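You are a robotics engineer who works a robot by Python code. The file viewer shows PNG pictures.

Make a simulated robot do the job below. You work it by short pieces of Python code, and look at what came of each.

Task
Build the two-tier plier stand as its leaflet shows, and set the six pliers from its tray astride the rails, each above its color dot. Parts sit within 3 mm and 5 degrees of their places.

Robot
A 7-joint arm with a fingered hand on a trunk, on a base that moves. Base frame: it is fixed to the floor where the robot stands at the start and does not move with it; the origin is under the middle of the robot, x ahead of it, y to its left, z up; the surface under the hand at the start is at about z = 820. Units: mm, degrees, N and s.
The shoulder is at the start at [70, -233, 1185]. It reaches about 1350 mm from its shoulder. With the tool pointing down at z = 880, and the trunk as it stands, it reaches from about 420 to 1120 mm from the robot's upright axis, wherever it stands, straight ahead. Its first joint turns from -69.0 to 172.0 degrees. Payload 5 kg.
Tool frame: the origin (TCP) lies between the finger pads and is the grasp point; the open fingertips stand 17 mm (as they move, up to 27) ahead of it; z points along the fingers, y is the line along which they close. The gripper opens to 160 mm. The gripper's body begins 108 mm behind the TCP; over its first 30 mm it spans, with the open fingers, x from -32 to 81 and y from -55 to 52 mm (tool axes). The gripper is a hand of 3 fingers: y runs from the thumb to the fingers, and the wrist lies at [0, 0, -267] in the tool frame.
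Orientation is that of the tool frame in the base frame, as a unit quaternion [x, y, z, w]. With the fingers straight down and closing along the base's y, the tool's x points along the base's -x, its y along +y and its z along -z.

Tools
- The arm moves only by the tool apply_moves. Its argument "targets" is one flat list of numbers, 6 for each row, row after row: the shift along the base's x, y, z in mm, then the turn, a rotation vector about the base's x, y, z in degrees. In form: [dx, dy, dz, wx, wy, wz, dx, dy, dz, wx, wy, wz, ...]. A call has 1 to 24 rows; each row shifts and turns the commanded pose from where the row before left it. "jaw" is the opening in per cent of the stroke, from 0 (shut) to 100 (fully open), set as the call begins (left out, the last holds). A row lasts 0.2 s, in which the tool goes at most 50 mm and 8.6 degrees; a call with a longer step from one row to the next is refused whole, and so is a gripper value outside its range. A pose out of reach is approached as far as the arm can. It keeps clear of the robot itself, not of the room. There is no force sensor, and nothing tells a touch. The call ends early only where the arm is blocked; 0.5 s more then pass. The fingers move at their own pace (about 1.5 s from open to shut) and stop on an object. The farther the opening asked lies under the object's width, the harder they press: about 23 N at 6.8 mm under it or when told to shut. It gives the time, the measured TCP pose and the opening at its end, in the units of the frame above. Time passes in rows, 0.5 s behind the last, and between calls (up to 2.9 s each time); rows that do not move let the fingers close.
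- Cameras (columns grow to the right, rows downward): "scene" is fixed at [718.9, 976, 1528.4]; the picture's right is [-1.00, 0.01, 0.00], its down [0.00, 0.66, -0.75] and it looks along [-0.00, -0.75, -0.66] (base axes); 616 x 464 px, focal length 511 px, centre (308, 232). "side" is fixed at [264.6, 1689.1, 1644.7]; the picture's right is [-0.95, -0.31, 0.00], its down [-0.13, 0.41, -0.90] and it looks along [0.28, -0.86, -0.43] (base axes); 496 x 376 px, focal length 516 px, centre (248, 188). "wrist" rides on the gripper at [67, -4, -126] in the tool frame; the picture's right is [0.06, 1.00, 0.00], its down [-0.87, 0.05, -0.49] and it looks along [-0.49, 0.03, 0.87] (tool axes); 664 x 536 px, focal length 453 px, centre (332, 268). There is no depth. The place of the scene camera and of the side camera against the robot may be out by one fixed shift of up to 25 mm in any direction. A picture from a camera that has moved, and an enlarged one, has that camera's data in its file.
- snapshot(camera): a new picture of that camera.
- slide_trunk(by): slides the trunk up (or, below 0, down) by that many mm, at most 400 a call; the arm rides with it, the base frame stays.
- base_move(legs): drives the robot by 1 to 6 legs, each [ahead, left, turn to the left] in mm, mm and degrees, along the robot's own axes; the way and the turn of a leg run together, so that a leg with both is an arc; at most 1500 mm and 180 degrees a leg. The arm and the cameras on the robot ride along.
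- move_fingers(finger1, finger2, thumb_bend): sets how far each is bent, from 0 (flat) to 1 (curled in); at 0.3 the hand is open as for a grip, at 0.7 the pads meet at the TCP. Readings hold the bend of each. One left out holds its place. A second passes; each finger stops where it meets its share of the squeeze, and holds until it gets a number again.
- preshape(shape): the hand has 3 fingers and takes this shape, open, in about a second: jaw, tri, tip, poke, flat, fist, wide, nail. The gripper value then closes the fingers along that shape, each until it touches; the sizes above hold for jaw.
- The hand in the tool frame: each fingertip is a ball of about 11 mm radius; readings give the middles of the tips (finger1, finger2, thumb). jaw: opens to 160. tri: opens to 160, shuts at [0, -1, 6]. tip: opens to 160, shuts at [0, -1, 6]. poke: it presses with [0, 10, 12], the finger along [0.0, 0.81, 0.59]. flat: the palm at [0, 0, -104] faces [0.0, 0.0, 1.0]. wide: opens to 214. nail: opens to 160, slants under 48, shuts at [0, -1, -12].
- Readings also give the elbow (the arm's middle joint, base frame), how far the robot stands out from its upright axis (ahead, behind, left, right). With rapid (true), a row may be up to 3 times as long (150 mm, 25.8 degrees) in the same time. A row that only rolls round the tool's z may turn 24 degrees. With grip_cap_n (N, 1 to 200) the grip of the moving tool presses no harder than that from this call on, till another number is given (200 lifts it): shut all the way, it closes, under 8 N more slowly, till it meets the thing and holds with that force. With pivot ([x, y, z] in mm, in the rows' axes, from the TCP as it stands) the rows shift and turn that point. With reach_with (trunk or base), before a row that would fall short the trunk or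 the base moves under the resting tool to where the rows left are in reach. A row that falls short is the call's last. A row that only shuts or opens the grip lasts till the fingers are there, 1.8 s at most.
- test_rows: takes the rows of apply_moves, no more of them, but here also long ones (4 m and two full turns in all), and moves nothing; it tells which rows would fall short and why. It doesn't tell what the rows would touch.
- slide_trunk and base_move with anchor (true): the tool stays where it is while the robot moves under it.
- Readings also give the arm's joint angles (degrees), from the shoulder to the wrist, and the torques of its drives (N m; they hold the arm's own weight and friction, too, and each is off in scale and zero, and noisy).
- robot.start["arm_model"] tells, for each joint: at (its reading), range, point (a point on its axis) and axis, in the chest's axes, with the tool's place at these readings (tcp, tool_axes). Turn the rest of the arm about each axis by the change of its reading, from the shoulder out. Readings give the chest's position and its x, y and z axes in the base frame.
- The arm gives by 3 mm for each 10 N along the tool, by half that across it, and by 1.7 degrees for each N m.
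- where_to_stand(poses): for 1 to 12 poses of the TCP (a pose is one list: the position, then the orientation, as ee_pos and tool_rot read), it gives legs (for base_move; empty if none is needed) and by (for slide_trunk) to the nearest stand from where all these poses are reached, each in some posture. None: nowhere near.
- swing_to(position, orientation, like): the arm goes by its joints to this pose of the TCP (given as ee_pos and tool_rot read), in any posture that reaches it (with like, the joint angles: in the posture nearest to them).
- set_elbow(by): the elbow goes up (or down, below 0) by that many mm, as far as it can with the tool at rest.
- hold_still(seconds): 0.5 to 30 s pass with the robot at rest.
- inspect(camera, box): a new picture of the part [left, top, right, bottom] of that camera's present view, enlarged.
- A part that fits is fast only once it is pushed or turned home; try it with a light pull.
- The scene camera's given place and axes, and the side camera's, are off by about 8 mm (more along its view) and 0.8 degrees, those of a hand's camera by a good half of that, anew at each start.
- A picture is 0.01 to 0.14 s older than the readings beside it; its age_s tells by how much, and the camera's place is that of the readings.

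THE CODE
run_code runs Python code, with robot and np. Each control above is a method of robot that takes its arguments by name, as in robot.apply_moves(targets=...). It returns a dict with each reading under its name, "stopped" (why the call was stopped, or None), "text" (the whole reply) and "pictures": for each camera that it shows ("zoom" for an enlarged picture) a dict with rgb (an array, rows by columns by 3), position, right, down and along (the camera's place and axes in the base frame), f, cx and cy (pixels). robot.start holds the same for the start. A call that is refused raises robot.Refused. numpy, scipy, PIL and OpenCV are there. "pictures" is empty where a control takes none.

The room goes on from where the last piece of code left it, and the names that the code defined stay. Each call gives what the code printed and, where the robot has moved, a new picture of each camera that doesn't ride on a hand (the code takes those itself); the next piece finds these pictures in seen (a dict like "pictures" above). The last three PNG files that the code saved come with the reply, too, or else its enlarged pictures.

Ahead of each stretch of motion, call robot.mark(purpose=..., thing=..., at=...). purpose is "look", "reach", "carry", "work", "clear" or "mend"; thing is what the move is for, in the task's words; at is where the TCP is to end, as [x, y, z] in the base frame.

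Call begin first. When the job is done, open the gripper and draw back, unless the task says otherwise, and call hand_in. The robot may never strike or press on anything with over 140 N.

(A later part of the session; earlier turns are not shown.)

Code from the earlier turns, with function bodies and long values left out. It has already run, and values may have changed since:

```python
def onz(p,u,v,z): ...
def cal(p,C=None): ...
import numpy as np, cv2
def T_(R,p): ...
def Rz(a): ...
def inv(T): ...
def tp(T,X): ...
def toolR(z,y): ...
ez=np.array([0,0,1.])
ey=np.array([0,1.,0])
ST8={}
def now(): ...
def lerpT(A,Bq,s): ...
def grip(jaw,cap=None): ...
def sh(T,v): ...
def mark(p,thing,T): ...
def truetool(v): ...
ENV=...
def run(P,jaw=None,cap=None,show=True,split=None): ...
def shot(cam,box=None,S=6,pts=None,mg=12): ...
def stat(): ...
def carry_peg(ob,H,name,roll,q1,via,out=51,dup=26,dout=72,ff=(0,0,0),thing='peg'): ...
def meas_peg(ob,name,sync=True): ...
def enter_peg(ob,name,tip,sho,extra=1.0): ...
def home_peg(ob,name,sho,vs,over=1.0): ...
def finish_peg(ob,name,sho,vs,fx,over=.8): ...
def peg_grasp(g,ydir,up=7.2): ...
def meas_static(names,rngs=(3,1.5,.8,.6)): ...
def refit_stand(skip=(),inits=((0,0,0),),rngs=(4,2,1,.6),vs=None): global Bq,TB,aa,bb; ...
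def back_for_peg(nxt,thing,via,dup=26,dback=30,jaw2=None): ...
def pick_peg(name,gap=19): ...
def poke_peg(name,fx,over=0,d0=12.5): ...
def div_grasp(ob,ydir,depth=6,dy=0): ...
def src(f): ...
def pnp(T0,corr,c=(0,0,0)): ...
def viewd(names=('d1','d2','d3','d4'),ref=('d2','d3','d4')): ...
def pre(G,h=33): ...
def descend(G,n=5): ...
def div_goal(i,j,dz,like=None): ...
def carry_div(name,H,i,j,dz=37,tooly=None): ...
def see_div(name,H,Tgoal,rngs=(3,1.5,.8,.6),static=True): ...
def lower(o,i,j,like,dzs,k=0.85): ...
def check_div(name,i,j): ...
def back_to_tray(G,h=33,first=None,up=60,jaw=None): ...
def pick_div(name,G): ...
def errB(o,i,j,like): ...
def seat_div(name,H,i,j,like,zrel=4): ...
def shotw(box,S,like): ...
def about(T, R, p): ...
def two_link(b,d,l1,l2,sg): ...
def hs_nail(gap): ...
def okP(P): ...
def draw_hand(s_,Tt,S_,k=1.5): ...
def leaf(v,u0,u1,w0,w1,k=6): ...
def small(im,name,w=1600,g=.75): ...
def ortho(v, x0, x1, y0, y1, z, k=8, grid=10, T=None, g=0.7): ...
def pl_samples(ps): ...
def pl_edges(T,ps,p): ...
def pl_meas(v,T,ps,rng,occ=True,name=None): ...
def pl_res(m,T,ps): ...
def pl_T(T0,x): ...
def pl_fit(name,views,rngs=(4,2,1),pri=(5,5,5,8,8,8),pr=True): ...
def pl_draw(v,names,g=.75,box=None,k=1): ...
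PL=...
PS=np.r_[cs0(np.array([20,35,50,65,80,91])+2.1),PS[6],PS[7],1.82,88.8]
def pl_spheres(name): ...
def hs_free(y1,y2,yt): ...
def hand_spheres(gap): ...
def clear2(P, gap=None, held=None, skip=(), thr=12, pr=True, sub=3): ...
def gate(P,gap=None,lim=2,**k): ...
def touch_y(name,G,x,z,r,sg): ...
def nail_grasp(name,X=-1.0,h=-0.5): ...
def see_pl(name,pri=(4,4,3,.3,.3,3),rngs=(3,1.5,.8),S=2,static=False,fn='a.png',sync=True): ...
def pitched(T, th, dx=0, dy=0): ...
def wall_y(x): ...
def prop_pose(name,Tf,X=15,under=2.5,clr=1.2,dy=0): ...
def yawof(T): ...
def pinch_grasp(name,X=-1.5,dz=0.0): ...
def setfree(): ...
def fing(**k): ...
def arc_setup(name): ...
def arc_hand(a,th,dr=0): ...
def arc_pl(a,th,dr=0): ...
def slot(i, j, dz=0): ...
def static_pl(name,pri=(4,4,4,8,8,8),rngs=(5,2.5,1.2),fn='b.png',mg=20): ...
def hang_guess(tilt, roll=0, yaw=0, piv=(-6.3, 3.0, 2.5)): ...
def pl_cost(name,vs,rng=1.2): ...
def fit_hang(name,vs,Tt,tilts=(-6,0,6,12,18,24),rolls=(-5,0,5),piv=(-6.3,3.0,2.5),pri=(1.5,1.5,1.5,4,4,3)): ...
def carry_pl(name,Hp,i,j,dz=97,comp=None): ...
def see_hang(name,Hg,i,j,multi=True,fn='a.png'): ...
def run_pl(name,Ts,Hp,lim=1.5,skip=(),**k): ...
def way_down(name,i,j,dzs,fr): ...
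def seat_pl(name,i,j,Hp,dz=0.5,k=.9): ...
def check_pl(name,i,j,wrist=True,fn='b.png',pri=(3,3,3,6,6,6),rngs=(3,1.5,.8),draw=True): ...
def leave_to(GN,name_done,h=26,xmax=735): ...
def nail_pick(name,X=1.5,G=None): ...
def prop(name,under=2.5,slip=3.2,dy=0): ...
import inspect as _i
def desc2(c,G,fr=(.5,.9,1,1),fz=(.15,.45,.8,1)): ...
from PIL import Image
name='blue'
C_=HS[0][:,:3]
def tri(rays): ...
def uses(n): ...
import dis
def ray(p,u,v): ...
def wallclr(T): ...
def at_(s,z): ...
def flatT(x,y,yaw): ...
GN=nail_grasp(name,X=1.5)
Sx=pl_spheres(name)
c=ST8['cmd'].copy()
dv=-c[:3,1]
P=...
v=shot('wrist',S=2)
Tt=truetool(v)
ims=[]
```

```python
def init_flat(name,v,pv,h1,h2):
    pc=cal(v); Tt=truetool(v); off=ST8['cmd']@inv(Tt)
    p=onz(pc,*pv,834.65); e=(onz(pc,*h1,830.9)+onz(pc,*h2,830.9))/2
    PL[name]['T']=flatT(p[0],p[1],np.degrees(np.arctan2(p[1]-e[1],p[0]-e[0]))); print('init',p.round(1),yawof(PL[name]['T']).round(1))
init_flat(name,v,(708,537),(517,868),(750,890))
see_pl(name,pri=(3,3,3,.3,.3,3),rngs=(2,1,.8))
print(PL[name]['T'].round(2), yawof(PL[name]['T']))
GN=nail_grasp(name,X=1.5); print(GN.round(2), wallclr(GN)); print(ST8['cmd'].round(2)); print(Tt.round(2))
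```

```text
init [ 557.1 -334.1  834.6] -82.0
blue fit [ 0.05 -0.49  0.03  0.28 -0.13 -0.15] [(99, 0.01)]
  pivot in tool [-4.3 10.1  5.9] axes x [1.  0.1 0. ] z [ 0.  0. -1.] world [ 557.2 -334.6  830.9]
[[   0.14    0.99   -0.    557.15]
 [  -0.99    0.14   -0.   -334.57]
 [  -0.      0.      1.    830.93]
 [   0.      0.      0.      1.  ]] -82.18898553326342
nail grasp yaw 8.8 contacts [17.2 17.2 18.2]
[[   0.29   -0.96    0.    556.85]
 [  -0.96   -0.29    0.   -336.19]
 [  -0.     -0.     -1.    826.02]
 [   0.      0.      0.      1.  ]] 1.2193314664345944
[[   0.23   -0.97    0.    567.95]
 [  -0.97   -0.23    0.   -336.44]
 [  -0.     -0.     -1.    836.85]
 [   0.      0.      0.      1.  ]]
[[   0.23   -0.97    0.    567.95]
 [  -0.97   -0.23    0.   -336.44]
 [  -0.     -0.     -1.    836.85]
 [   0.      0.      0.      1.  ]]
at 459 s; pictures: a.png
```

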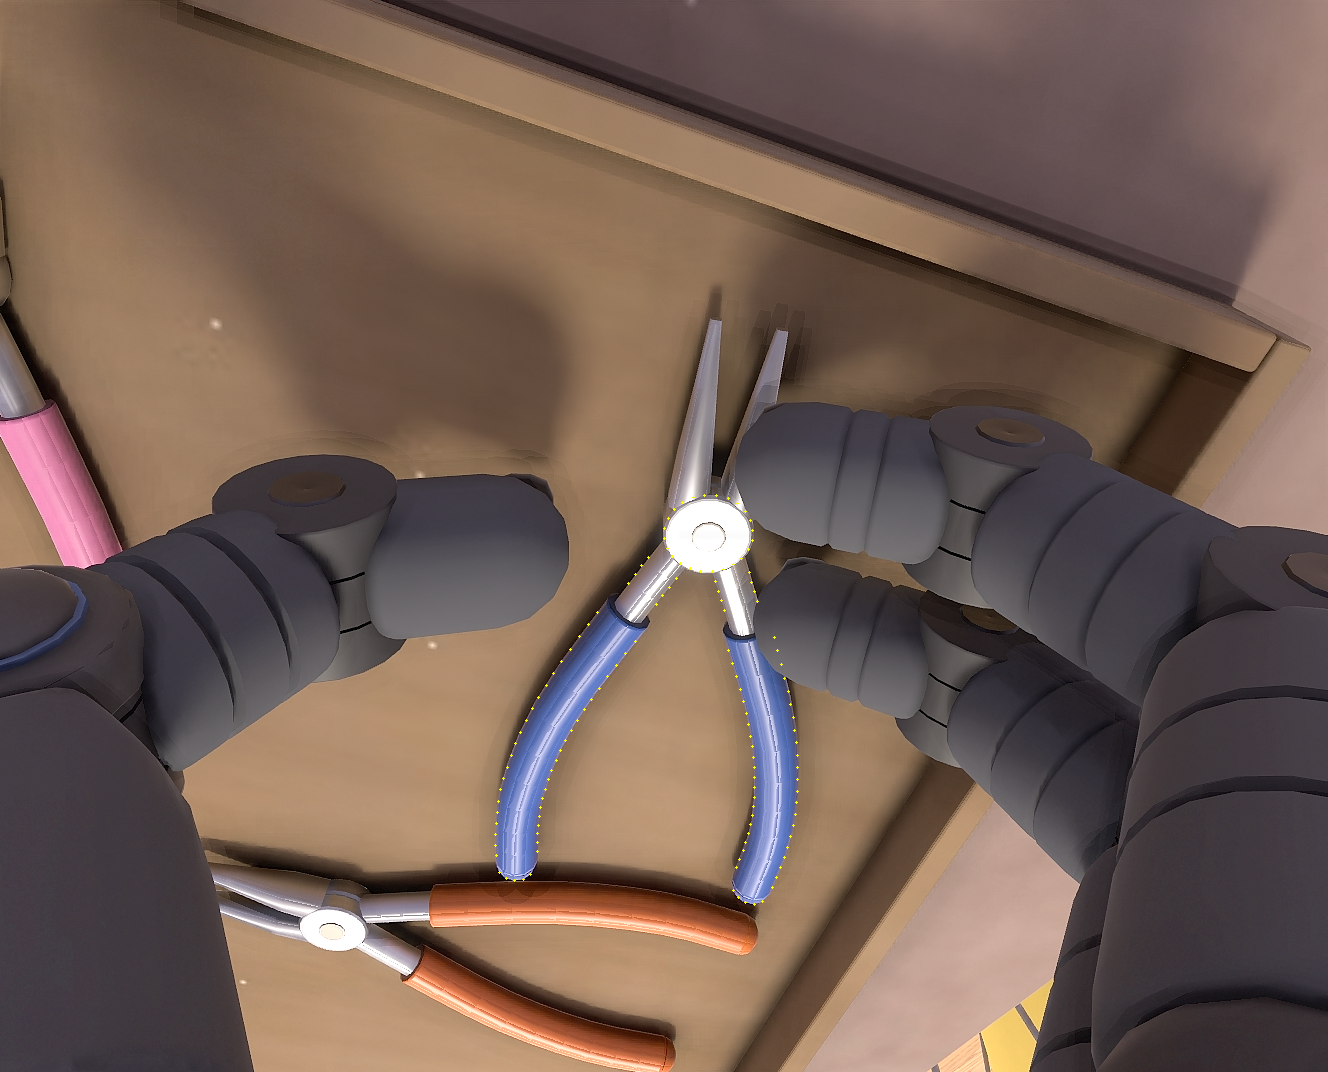

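```python
G=GN@T_(np.eye(3),[0,-.3,0]); c=ST8['cmd'].copy()
U=G.copy(); U[2,3]=837.5
mark('reach','blue pliers',G)
run([c,sh(lerpT(c,U,.25),[0,0,1]),sh(lerpT(c,U,.75),[0,0,1]),U],jaw=13)
print(ST8['r']['fingertips'])
see_pl(name,pri=(3,3,3,.3,.3,3),rngs=(2,1,.8))
GN=nail_grasp(name,X=1.5); print((GN[:3,3]-ST8['cmd'][:3,3]).round(2), yawof(GN)-yawof(ST8['cmd']), wallclr(GN))
```

```text
t 460.4 ee [556.7, -335.0, 838.2] gap 21.0 q [97, 93, -136, 96, -50, -4, -94] elbow [228, -388, 1476] stop None
  rows 3 off [-0.44  1.1   0.7 ] [-0.07 -0.17  0.1 ] tq [11.87, -8.7, 14.94, -0.46, 0.41, 0.53, -0.27]
[[15.5, 21.5, -12.2], [-14.8, 21.3, -12.1], [0.0, -21.4, -12.8]]
blue fit [-0.05 -0.97 -0.78  0.22  0.23 -0.03] [(98, 0.01)]
  pivot in tool [-0.3  0.1  7.5] axes x [0.99 0.15 0.  ] z [ 0.01 -0.   -1.  ] world [ 557.1 -335.5  830.1]
nail grasp yaw 8.8 contacts [17.2 17.2 18.2]
[ -0.45  -1.3  -12.44] -0.03599890003850703 0.9906051064084025
at 460 s; pictures: scene, side, a.png
```

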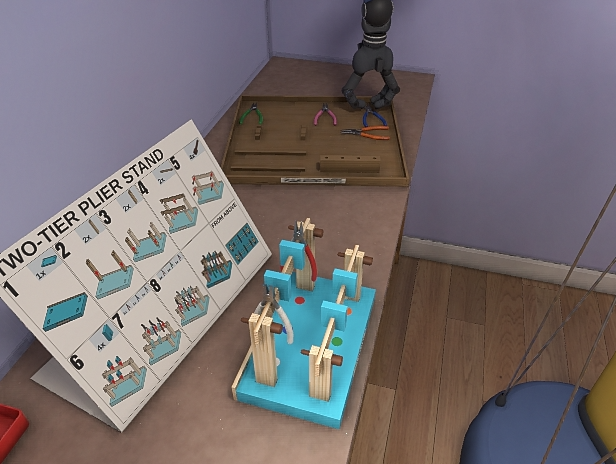

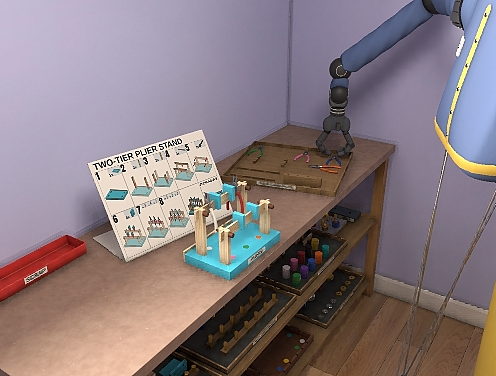

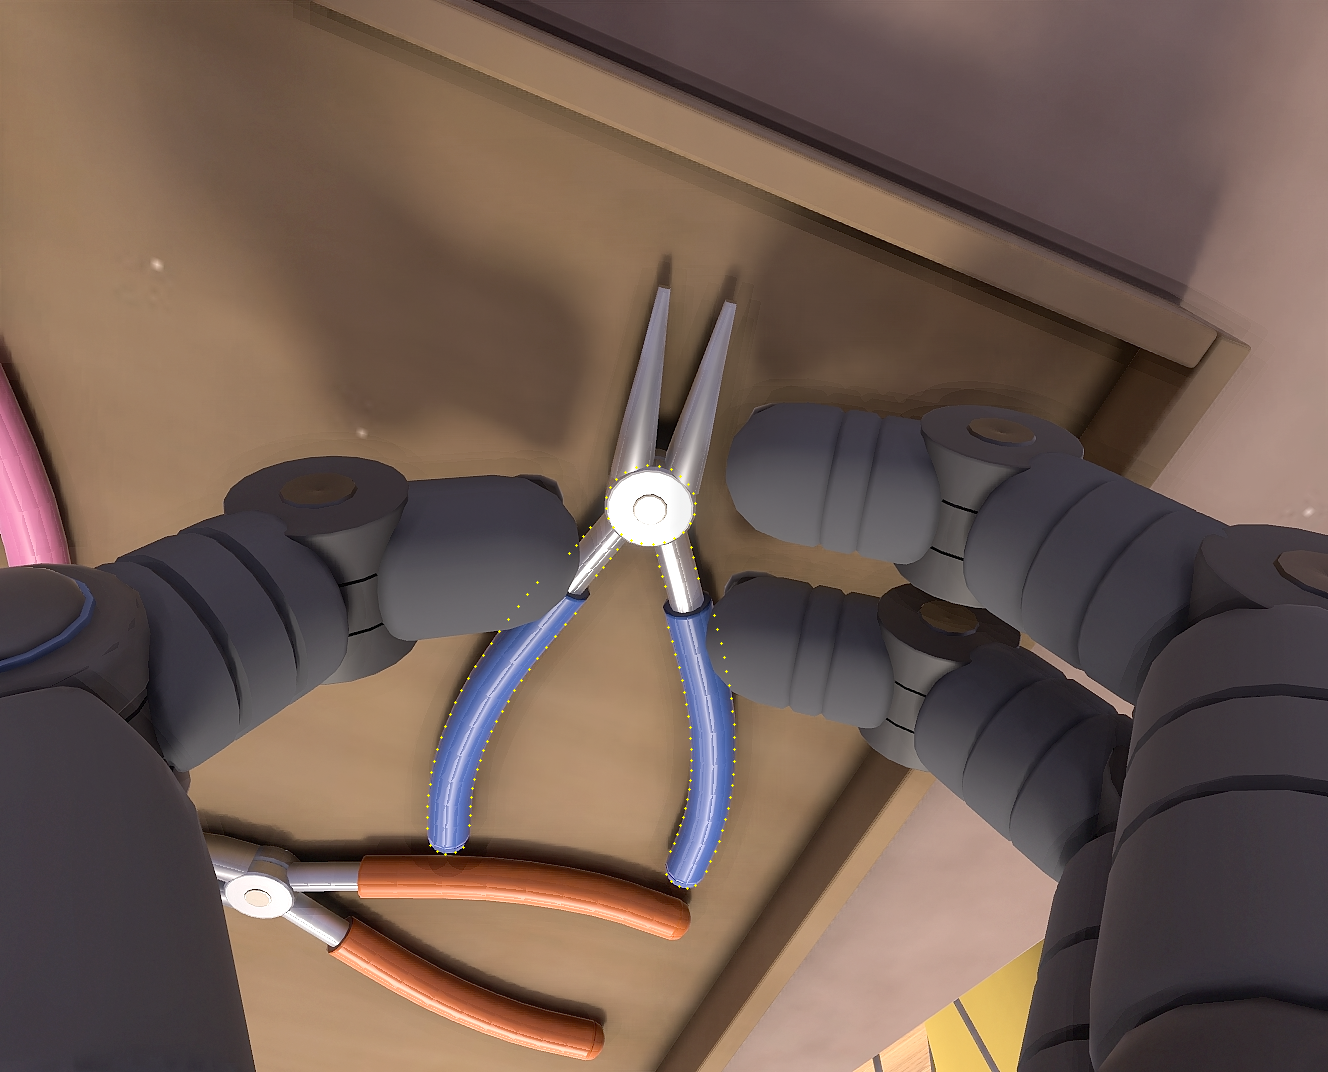

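```python
G=GN.copy(); G[2,3]=825.6
ok=nail_pick(name,G=G); print(ok)
if 6<ST8['r']['finger_gap']<17:
    prop(name,under=2.5,dy=6)
```

```text
clear 6 {'blue': (3.9, 6.0, [-15, 23, -12]), 'tray': (-0.3, 6.0, [15, 23, -12]), 'table': (3.8, 6.0, [15, 23, -12])}
every row is in reach
t 461.7 ee [555.5, -335.6, 825.0] gap 21.1 q [95, 91, -137, 95, -49, -4, -94] elbow [241, -384, 1474] stop None
  rows 6 off [-1.29  1.54 -0.6 ] [-0.14  0.2   0.04] tq [12.8, -7.62, 13.19, -0.87, 0.1, 0.31, -0.16]
t 462.8 ee [555.6, -335.8, 825.4] gap 12.5 q [95, 91, -137, 95, -49, -4, -94] elbow [239, -386, 1475] stop None
  tips [[14.6, 16.2, -12.1], [-14.3, 16.8, -12.2], [-0.1, -17.8, -14.3]] [0.72, 0.72, 0.58]
blue fit [ 0.29  0.97 -0.43  0.28 -0.31 -0.38] [(97, 0.01)]
  pivot in tool [-1.9 -1.3 -4.1] axes x [0.99 0.16 0.01] z [ 0.    0.01 -1.  ] world [ 557.4 -334.6  829.7]
(array([[ 0.99,  0.16,  0.  , -1.92],
       [ 0.16, -0.99,  0.01, -1.3 ],
       [ 0.01, -0.01, -1.  , -4.13],
       [ 0.  ,  0.  ,  0.  ,  1.  ]]), [{'position': array([ 579.6, -398.9,  951.1]), 'right': array([-0.94, -0.34,  0.  ]), 'down': array([-0.3 ,  0.82,  0.5 ]), 'along': array([-0.17,  0.47, -0.87]), 'f': 905.6, 'cx': 664.0, 'cy': 536.0, 'age_s': 0.085, 'rgb': array([[[132,  97,  69],
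        [133,  97,  68],
        [134,  98,  71],
        ...,
        [138, 107,  99],
        [139, 108,  99],
        [137, 106,  96]],

       [[132,  97,  68],
        [133,  98,  68],
        [134,  99,  71],
        ...,
        [136, 104,  96],
        [137, 106,  97],
        [136, 105,  96]],

       [[132,  98,  70],
        [131,  97,  69],
        [131,  97,  69],
        ...,
        [139, 107,  99],
        [140, 108, 100],
        [137, 105,  97]],

       ...,

       [[ 47,  42,  49],
        [ 47,  42,  49],
        [ 47,  42,  49],
        ...,
        [ 37,  31,  34],
        [ 36,  32,  34],
        [ 36,  32,  34]],

       [[ 48,  43,  50],
        [ 49,  44,  52],
        [ 46,  42,  51],
        ...,
        [ 36,  31,  33],
        [ 36,  31,  33],
        [ 35,  31,  33]],

       [[ 48,  42,  50],
        [ 47,  42,  49],
        [ 47,  43,  51],
        ...,
        [ 36,  32,  34],
        [ 36,  32,  34],
        [ 35,  29,  33]]], shape=(1072, 1328, 3), dtype=uint8), 'cam': 'wrist', 'Ttool': array([[   0.28,   -0.96,   -0.  ,  556.43],
       [  -0.96,   -0.28,    0.  , -335.61],
       [  -0.  ,   -0.  ,   -1.  ,  825.46],
       [   0.  ,    0.  ,    0.  ,    1.  ]]), 'tips': array([[ 14.6,  16.2, -12.1],
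       [-14.3,  16.8, -12.2],
       [ -0.1, -17.8, -14.3]]), 'dp': array([ 0.42, -1.5 , -0.1 ,  0.17,  0.05,  0.04]), 'hs': array([[ 536.48, -327.21,  837.47,   11.5 ],
       [ 532.82, -328.31,  839.43,   11.67],
       [ 529.15, -329.41,  841.39,   11.83],
       [ 525.49, -330.52,  843.34,   12.  ],
       [ 521.82, -331.62,  845.3 ,   12.17],
       [ 518.15, -332.73,  847.26,   12.33],
       [ 514.49, -333.83,  849.21,   12.5 ],
       [ 514.49, -333.83,  849.21,   12.5 ],
       [ 510.51, -335.05,  854.74,   12.75],
       [ 506.54, -336.28,  860.27,   13.  ],
       [ 502.56, -337.5 ,  865.79,   13.25],
       [ 498.59, -338.73,  871.32,   13.5 ],
       [ 494.61, -339.95,  876.85,   13.75],
       [ 490.64, -341.18,  882.37,   14.  ],
       [ 490.64, -341.18,  882.37,   14.  ],
       [ 495.21, -339.89,  890.75,   14.  ],
       [ 499.78, -338.6 ,  899.13,   14.  ],
       [ 504.36, -337.31,  907.51,   14.  ],
       [ 508.93, -336.03,  915.89,   14.  ],
       [ 513.5 , -334.74,  924.27,   14.  ],
       [ 518.08, -333.45,  932.65,   14.  ],
       [ 545.02, -355.97,  837.23,   11.5 ],
       [ 541.35, -357.07,  839.19,   11.67],
       [ 537.69, -358.17,  841.15,   11.83],
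       [ 534.02, -359.28,  843.11,   12.  ],
       [ 530.35, -360.38,  845.06,   12.17],
       [ 526.69, -361.49,  847.02,   12.33],
       [ 523.02, -362.59,  848.98,   12.5 ],
       [ 523.02, -362.59,  848.98,   12.5 ],
       [ 519.05, -363.81,  854.5 ,   12.75],
       [ 515.07, -365.04,  860.03,   13.  ],
       [ 511.1 , -366.26,  865.56,   13.25],
       [ 507.12, -367.49,  871.08,   13.5 ],
       [ 503.15, -368.71,  876.61,   13.75],
       [ 499.17, -369.94,  882.13,   14.  ],
       [ 499.17, -369.94,  882.13,   14.  ],
       [ 503.74, -368.65,  890.52,   14.  ],
       [ 508.32, -367.36,  898.9 ,   14.  ],
       [ 512.89, -366.07,  907.28,   14.  ],
       [ 517.46, -364.79,  915.66,   14.  ],
       [ 522.04, -363.5 ,  924.04,   14.  ],
       [ 526.61, -362.21,  932.42,   14.  ],
       [ 573.64, -331.84,  838.58,   12.5 ],
       [ 577.44, -330.72,  839.63,   12.58],
       [ 581.24, -329.6 ,  840.67,   12.67],
       [ 585.04, -328.48,  841.72,   12.75],
       [ 588.85, -327.36,  842.77,   12.83],
       [ 592.65, -326.24,  843.81,   12.92],
       [ 596.45, -325.12,  844.86,   13.  ],
       [ 596.45, -325.12,  844.86,   13.  ],
       [ 600.17, -324.07,  850.54,   13.25],
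       [ 603.88, -323.01,  856.21,   13.5 ],
       [ 607.6 , -321.95,  861.89,   13.75],
       [ 611.31, -320.9 ,  867.57,   14.  ],
       [ 615.03, -319.84,  873.25,   14.25],
       [ 618.74, -318.79,  878.92,   14.5 ],
       [ 618.74, -318.79,  878.92,   14.5 ],
       [ 614.34, -320.17,  887.7 ,   14.67],
       [ 609.94, -321.54,  896.48,   14.83],
       [ 605.54, -322.92,  905.26,   15.  ],
       [ 601.13, -324.3 ,  914.04,   15.17],
       [ 596.73, -325.68,  922.81,   15.33],
       [ 592.33, -327.06,  931.59,   15.5 ]]), 'mask': array([[False, False, False, ..., False, False, False],
       [False, False, False, ..., False, False, False],
       [False, False, False, ..., False, False, False],
       ...,
       [ True,  True,  True, ...,  True,  True,  True],
       [ True,  True,  True, ...,  True,  True,  True],
       [ True,  True,  True, ...,  True,  True,  True]], shape=(1072, 1328))}])
clear 6 {'table': (8.3, 0.0, [-15, 16, -12]), 'tray': (3.3, 6.0, [15, 16, -12])}
every row is in reach
t 464.7 ee [568.0, -376.5, 840.9] gap 0.0 q [94, 92, -134, 96, -52, -14, -93] elbow [239, -387, 1475] stop None
  rows 7 off [ 0.01  0.3  -0.67] [-0.02 -0.18  0.04] tq [14.73, -4.91, 14.54, 0.28, 0.35, -0.26, -0.14]
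[[14.7, 8.3, -10.7], [-15.7, 8.0, -12.2], [0.0, -11.3, -12.6]]
blue fit [ -6.24   6.93 -13.26   3.86   0.28  -2.74] [(50, 0.45)]
  pivot in tool [-15.    2.3  10.6] axes x [0.97 0.21 0.09] z [ 0.09  0.01 -1.  ] world [ 562.  -364.8  828.8]
  pivot to wall 21.9
at 465 s; pictures: scene, side, c.png, a.png
```

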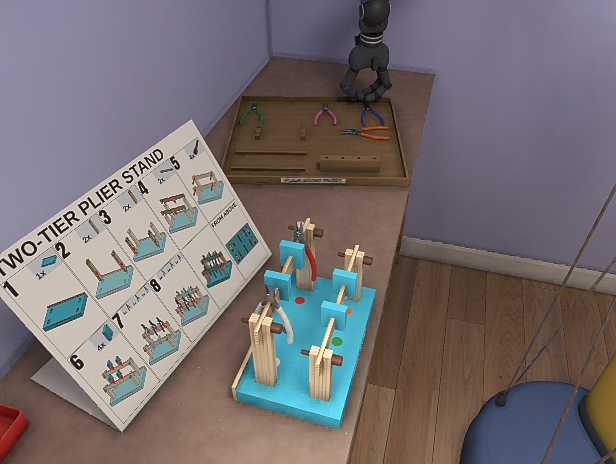

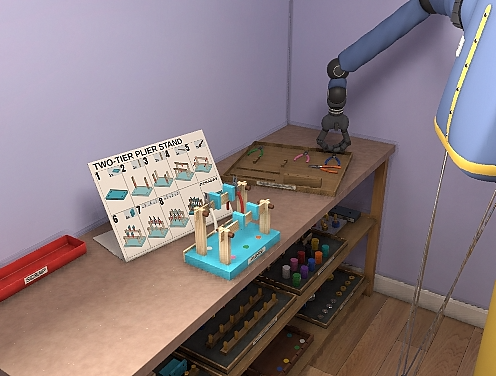

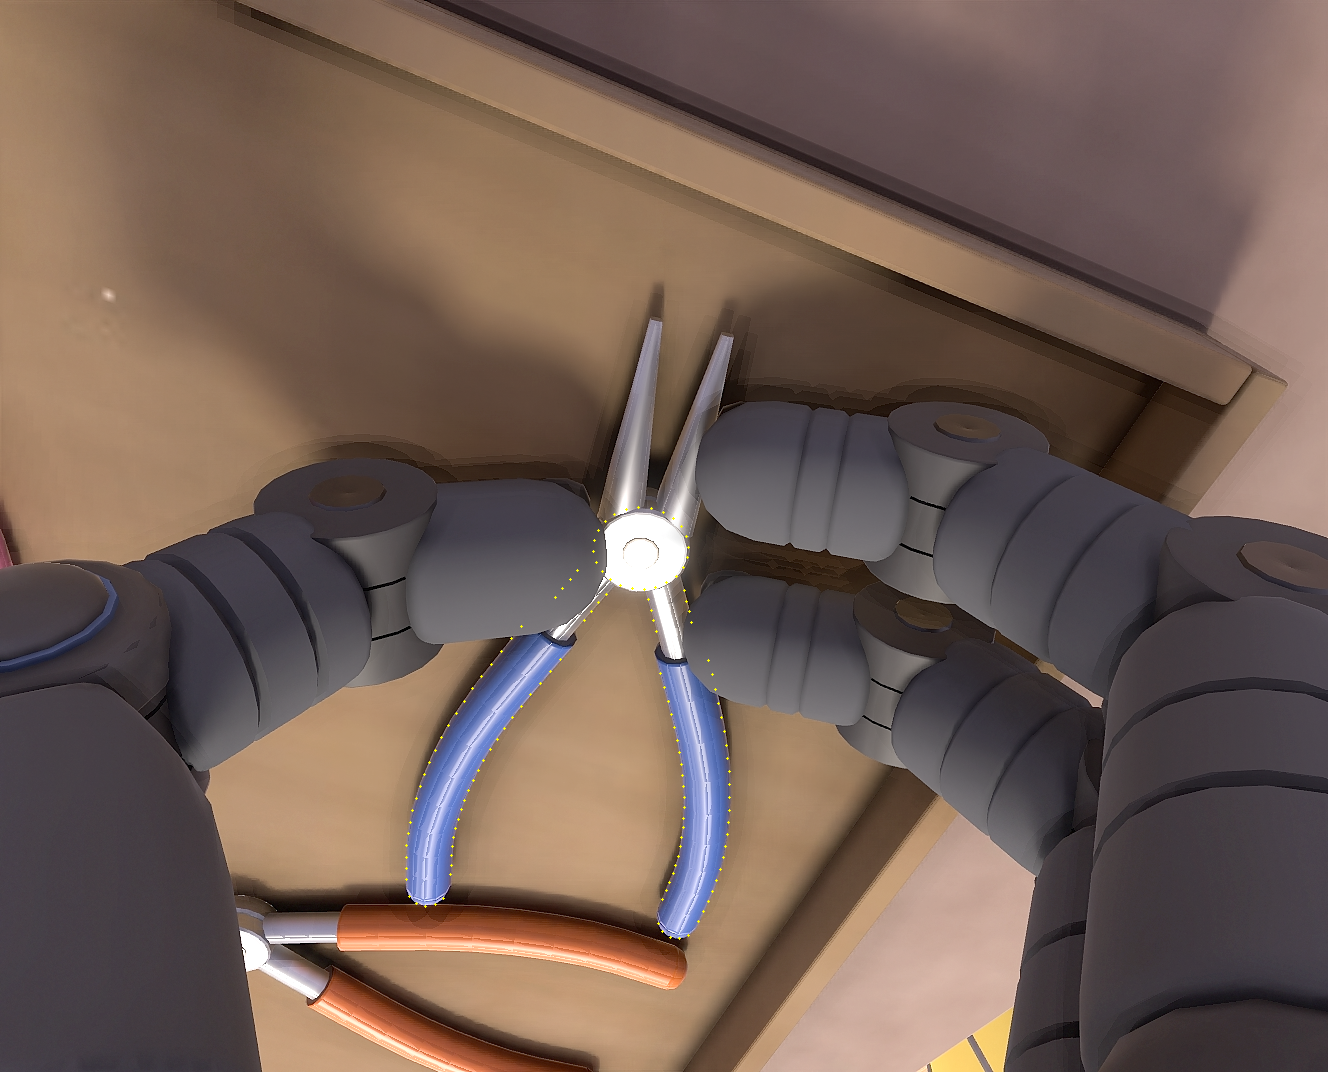

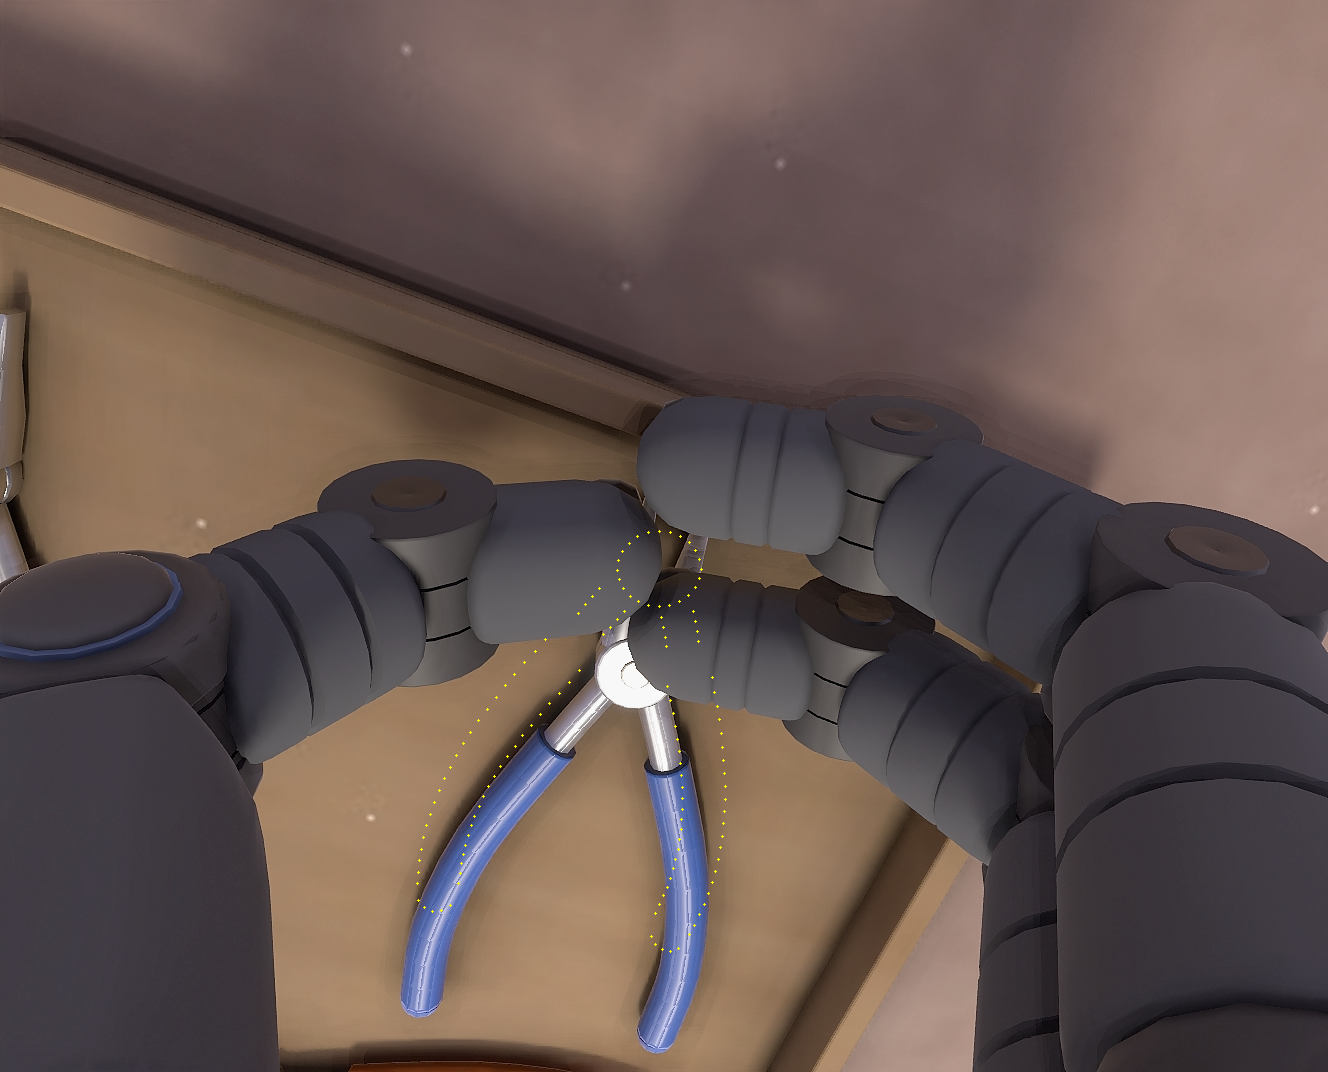

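```python
v=shot('wrist',S=2)
init_flat(name,v,(634,675),(421,1005),(656,1040))
see_pl(name,pri=(3,3,3,1,1,3),rngs=(2,1,.8))
Tb=PL[name]['T']; print(Tb.round(2), yawof(Tb), 'to wall',Tb[1,3]-wall_y(Tb[0,3]))
print(PS if not hasattr(PS,'keys') else {k:np.round(x,2) for k,x in PS.items()})
dis.dis(prop) if False else None
s=shot('scene',pts=np.array([[520,-400,830],[600,-250,830],[560,-380,880]]),mg=6); im=(255*(s['rgb']/255.)**0.55).astype(np.uint8)
Image.fromarray(im).resize((im.shape[1]*3,im.shape[0]*3),Image.LANCZOS).save('b.png')
```

```text
init [ 559.8 -344.1  834.6] -84.2
blue fit [-0.34 -0.67 -0.18  0.31  0.1  -0.53] [(114, 0.01)]
  pivot in tool [-34.4  -0.9   5.3] axes x [0.97 0.19 0.17] z [ 0.17  0.03 -0.99] world [ 559.5 -344.8  830.7]
[[   0.09    1.      0.    559.49]
 [  -1.      0.09   -0.01 -344.8 ]
 [  -0.01   -0.      1.    830.72]
 [   0.      0.      0.      1.  ]] -84.6997372783888 to wall 41.90855552257011
[10.81 17.59 22.98 26.17 26.86 25.94  4.41  3.11  1.82 88.8 ]
at 465 s; pictures: a.png, b.png
```

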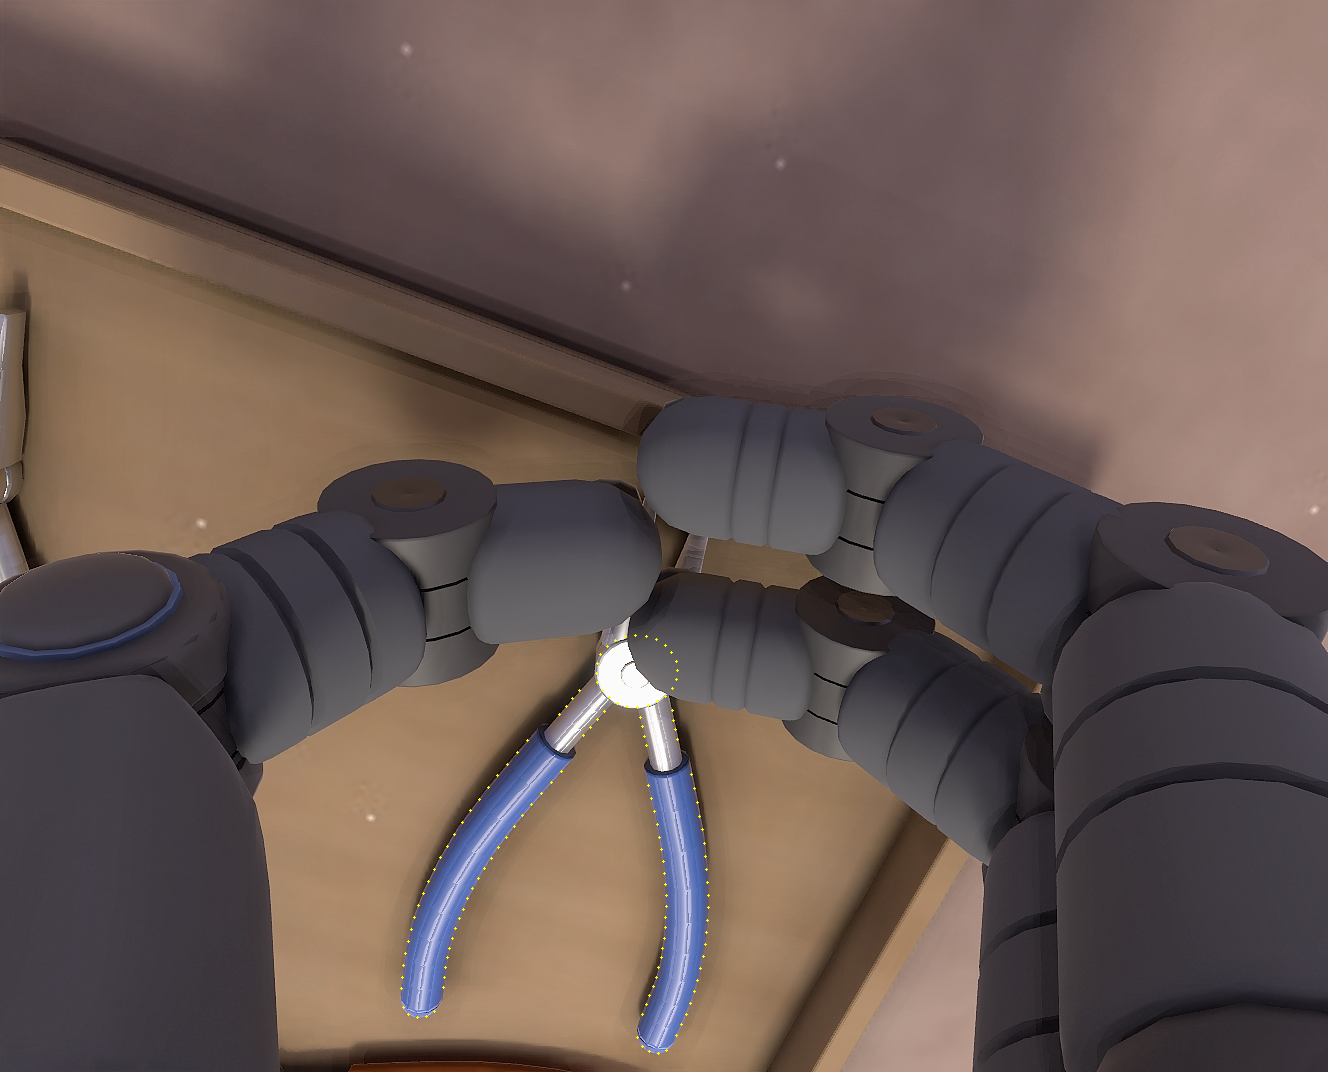

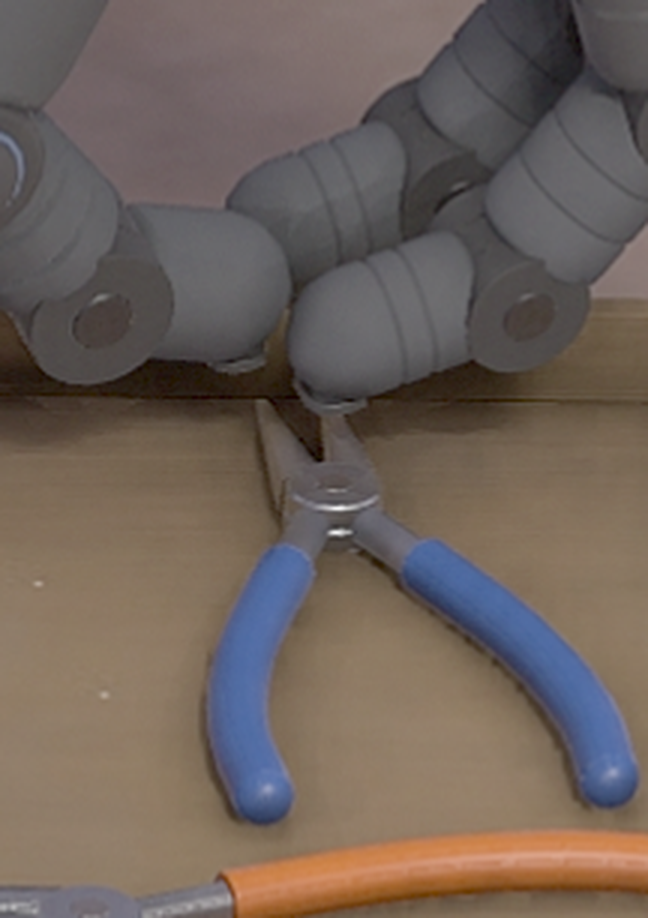

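```python
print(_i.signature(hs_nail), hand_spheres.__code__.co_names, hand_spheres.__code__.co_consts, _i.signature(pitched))
old=hand_spheres(23); print(old[1]); print(old[0][old[0][:,2]<-58].round(0).tolist())
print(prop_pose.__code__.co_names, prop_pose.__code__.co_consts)
Tf=PL[name]['T']; print(prop_pose(name,Tf).round(2))
print(wall_y(510),wall_y(560))
```

```text
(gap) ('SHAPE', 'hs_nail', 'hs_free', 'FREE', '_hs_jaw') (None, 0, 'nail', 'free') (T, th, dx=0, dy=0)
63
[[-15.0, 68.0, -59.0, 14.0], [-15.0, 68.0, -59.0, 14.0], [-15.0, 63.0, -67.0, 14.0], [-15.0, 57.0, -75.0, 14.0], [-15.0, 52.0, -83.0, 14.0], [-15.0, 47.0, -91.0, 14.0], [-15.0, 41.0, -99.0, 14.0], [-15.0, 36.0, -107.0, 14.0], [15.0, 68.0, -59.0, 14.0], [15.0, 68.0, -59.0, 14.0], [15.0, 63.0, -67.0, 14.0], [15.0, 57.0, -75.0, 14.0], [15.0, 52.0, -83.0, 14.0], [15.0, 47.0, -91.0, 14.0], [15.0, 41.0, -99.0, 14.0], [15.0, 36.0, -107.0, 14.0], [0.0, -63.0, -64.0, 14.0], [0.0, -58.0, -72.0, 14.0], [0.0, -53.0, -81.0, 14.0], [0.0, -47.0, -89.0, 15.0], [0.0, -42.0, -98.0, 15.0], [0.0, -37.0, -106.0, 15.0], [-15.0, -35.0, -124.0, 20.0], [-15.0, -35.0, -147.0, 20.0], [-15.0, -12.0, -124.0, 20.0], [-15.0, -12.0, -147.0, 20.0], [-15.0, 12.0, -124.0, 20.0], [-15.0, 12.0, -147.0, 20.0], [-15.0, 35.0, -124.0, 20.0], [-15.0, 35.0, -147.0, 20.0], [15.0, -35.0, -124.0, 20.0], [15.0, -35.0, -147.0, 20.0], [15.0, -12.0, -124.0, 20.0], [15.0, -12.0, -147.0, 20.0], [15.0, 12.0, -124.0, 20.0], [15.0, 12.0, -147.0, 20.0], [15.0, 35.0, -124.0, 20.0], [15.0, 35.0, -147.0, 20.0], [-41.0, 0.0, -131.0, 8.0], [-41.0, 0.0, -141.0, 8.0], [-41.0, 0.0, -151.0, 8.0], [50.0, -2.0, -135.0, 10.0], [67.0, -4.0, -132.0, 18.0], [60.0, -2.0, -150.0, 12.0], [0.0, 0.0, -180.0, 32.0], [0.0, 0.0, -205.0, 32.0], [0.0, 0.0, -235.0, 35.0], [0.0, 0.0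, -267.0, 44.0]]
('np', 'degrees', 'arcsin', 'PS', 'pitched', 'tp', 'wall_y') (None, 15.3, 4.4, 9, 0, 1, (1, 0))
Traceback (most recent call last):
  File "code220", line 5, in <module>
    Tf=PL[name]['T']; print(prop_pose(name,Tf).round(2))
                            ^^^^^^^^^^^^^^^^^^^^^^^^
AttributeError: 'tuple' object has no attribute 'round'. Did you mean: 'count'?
at 465 s; pictures: none, as the robot has not moved
```

```python
_hs_nail_old=hs_nail
def hs_nail(gap):
    S=[]
    def seg(a,b,r0,r1,n):
        for t in np.linspace(0,1,n): S.append([*(np.array(a)*(1-t)+np.array(b)*t),r0*(1-t)+r1*t])
    def disc(c,r,hw):
        for sx in (-1,1):
            for a in np.linspace(0,2*np.pi,10,endpoint=False): S.append([c[0]+sx*(hw-2),c[1]+(r-2)*np.cos(a),c[2]+(r-2)*np.sin(a),2.1])
    for x in (-15,15):
        t=(x,gap/2+11,-12); j=(x,gap/2+35.5,-20); m=(x,68-(23-gap)*.17,-55.5)
        seg(t,j,10.3,10.2,6); seg(j,m,10.2,11.3,6); seg(m,(x,36,-107),12,14,6); disc(j,10,11); disc(m,11.3,12)
        for dy in(-7,1):
            for dx in(-3,3): S.append([x+dx,t[1]+dy,t[2]+10.6,1.0])
    t=(0,-gap/2-11.9,-12.9); j=(0,t[1]-24,-19.5); m=(0,-65+(23-gap)*.17,-56)
    seg(t,j,11.3,11.3,6); seg(j,m,11.3,14,6); seg(m,(0,-37,-106),15,15.5,6); disc(j,11.3,12); disc(m,14,15); S.append([0,m[1]-5,m[2]-2,13])
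    for dy in(7.3,-1):
        for dx in(-3,3): S.append([dx,t[1]+dy,t[2]+11.4,1.0])
    n=len(S); o=_hs_nail_old(gap); 
    return (np.vstack([np.array(S),o[0][o[1]:]]),n) if isinstance(o,tuple) else None
print(type(_hs_nail_old(23)))
hh=hand_spheres(23); print(hh[0].shape,hh[1])
print(prop_pose(name,Tf)); print(pitched(Tf,10,5,0).round(2))
```

```text
<class 'tuple'>
(213, 4) 187
(np.float64(8.085756168991985), np.float64(27.737463486929784))
[[   0.09    1.     -0.01  559.86]
 [  -0.98    0.09    0.17 -348.52]
 [   0.17   -0.      0.99  846.12]
 [   0.      0.      0.      1.  ]]
at 465 s; pictures: none, as the robot has not moved
```

```python
def jaw_grasp(name,X=9,yaw=None,dyaw=0,h=-5.2,dy=0):
    Tf=PL[name]['T']; y=yawof(Tf)+dyaw if yaw is None else yaw
    G=T_(Rz(y)@toolR(-ez,-ey),tp(Tf,np.array([X,0,0.]))); G[2,3]=Tf[2,3]+h
    return G@T_(np.eye(3),[0,dy,0])
print(yawof(T_(Rz(-87)@toolR(-ez,-ey),[0,0,0])))
G=jaw_grasp(name,9,yaw=-87); print(G.round(2))
c=ST8['cmd'].copy(); U=sh(G,[0,0,16]); U[2,3]=843
P=[c,sh(lerpT(c,U,.1),[0,0,3]),sh(lerpT(c,U,.45),[0,0,5]),sh(lerpT(c,U,.85),[0,0,3]),U]
gate(P,22,lim=1)
clear2([U,G],22,thr=8); print(wallclr(G))
ENV['fwall']={'kind':None,'T':ENV['tray']['T'],'boxes':[([-441,-408,0],[5,-402.3,15.3])]}
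clear2([U,G],22,thr=8)
Tf=PL[name]['T']; Hp=inv(G)@Tf
PP=[G]+[pitched(Tf,a,b,b/28*3)@inv(Hp) for a,b in((4,0),(9,1),(10.5,8),(10.8,19),(10.5,26.5),(9.5,28))]
clear2(PP,11,thr=8,skip=(name,),sub=6)
```

```text
-87.0
[[   0.05   -1.      0.    560.32]
 [  -1.     -0.05    0.   -353.76]
 [   0.      0.     -1.    825.52]
 [   0.      0.      0.      1.  ]]
clear 4 {'blue': (9.1, 0.0, [-18, 15, -1]), 'tray': (2.5, 0.0, [12, 15, -1])}
every row is in reach
clear 1 {'blue': (3.1, 1.0, [-15, 22, -12]), 'tray': (-0.6, 1.0, [-18, 15, -1]), 'table': (3.5, 1.0, [-18, 15, -1])}
7.329693448485159
clear 1 {'blue': (3.1, 1.0, [-15, 22, -12]), 'tray': (-0.6, 1.0, [-18, 15, -1]), 'fwall': (3.8, 1.0, [24, 53, -15]), 'table': (3.5, 1.0, [-18, 15, -1])}
clear 6 {'table': (3.5, 0.0, [-18, 10, -1]), 'tray': (-0.6, 0.0, [-18, 10, -1]), 'fwall': (2.1, 6.0, [12, 18, -1])}
at 465 s; pictures: scene, side
```

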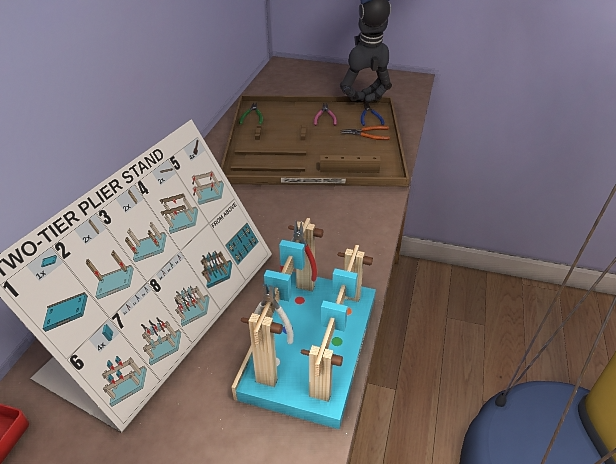

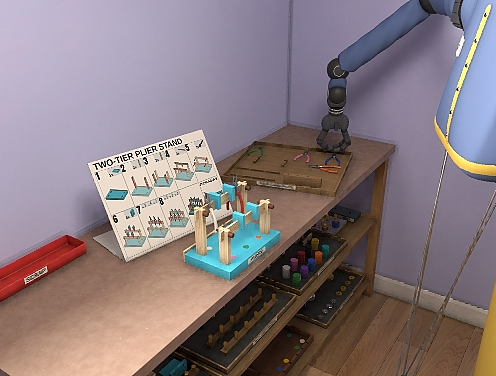

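```python
mark('mend','blue pliers',G)
run(P,jaw=14,cap=20)
print(ST8['r']['fingertips'])
o=see_pl(name,pri=(3,3,3,.3,.3,3),rngs=(2,1,.8))
G=jaw_grasp(name,9,yaw=-87); print((G[:3,3]-ST8['cmd'][:3,3]).round(2))
```

```text
t 465.9 ee [560.0, -352.1, 841.7] gap 21.2 q [93, 92, -132, 94, -51, -3, -82] elbow [230, -389, 1479] stop None
  rows 4 off [-0.32  1.66 -1.3 ] [-0.    0.16  0.24] tq [12.91, -5.24, 16.0, -1.93, 0.24, 0.66, -0.2]
[[14.8, 21.7, -12.2], [-15.3, 22.2, -11.8], [-0.9, -22.8, -13.5]]
blue fit [ 0.3  -0.58  0.2   0.13 -0.02 -0.11] [(106, 0.0)]
  pivot in tool [-8.1 -0.1 11.7] axes x [ 1.   -0.04  0.01] z [ 0.01 -0.   -1.  ] world [ 559.8 -345.4  830.9]
[  0.49  -0.87 -16.9 ]
at 466 s; pictures: scene, side, a.png
```

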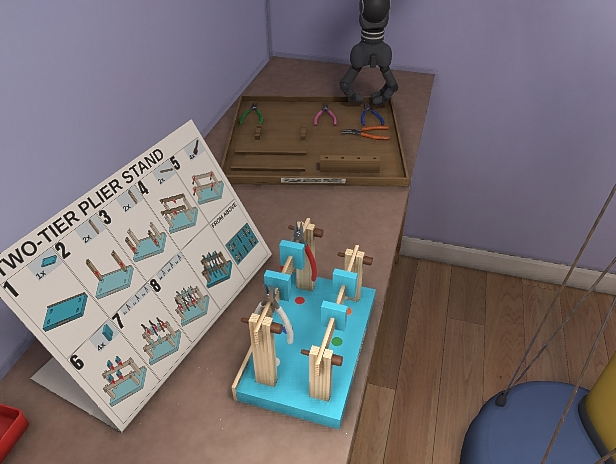

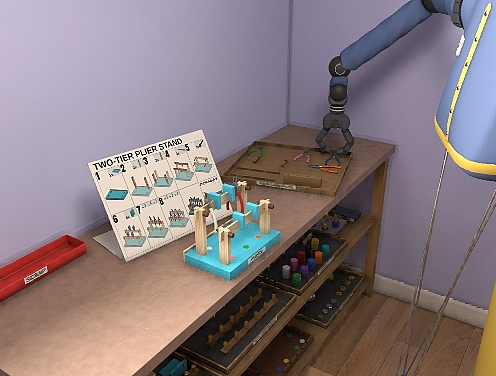

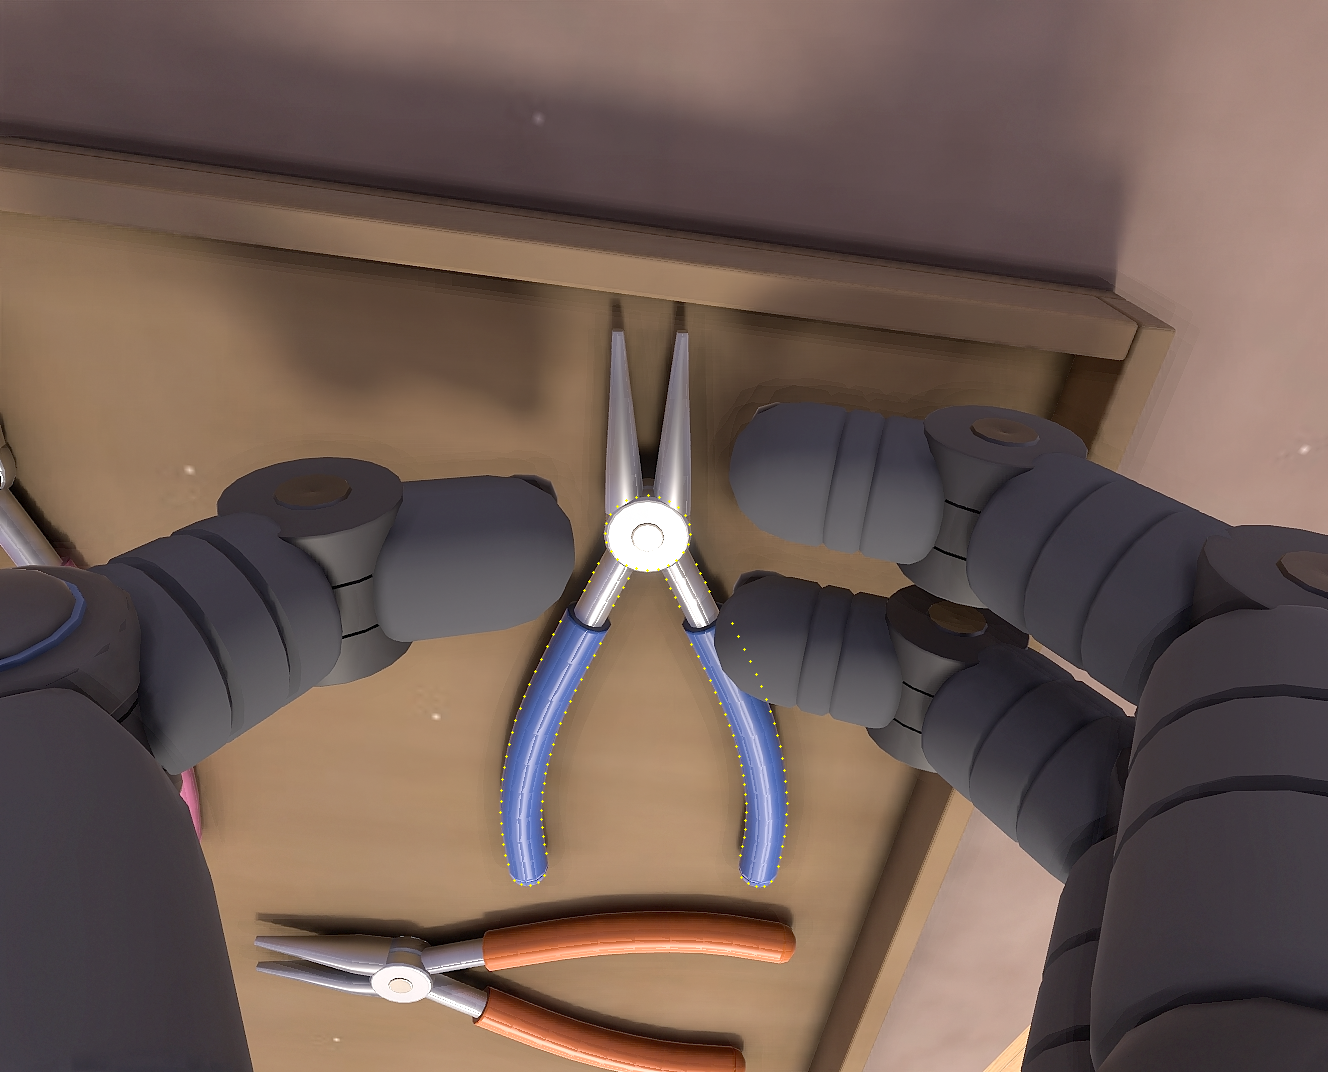

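```python
G=jaw_grasp(name,9,yaw=-87,h=-5.8); c=ST8['cmd'].copy(); h=c[2,3]-G[2,3]
run([c]+[sh(G,[0,0,h*f]) for f in(.7,.3,.08,0)])
print(ST8['r']['fingertips'])
assert np.linalg.norm(now()[:3,3]-G[:3,3])<3.5
grip(3,cap=5)
o=see_pl(name,pri=(3,3,3,1,1,3),rngs=(2,1,.8),sync=False)
s=shot('scene',pts=tp(now(),C_[(C_[:,2]>-40)]),mg=10); im=(255*(s['rgb']/255.)**0.55).astype(np.uint8)
Image.fromarray(im).resize((im.shape[1]*3,im.shape[0]*3),Image.LANCZOS).save('b.png')
```

```text
t 467.1 ee [559.6, -353.9, 823.4] gap 21.2 q [91, 91, -134, 93, -48, -2, -82] elbow [246, -384, 1476] stop None
  rows 4 off [-1.01  0.44 -1.72] [-0.    0.16  0.32] tq [15.69, -3.83, 13.95, -0.11, -0.12, 0.4, -0.17]
[[14.8, 21.7, -12.2], [-14.5, 21.8, -11.9], [-0.9, -22.8, -13.5]]
t 468.2 ee [559.6, -353.9, 823.4] gap 11.4 q [91, 91, -134, 93, -48, -2, -82] elbow [246, -384, 1476] stop None
  tips [[15.0, 14.3, -12.3], [-15.3, 14.6, -11.7], [0.6, -17.8, -14.3]] [0.73, 0.72, 0.58]
blue fit [ 0.89  1.05 -8.19  7.41 -0.12  0.62] [(52, 0.13)]
  pivot in tool [-9.7 -0.5  2.2] axes x [ 0.99 -0.05  0.14] z [ 0.14  0.01 -0.99] world [ 560.7 -344.3  822.7]
at 468 s; pictures: scene, side, a.png, b.png
```

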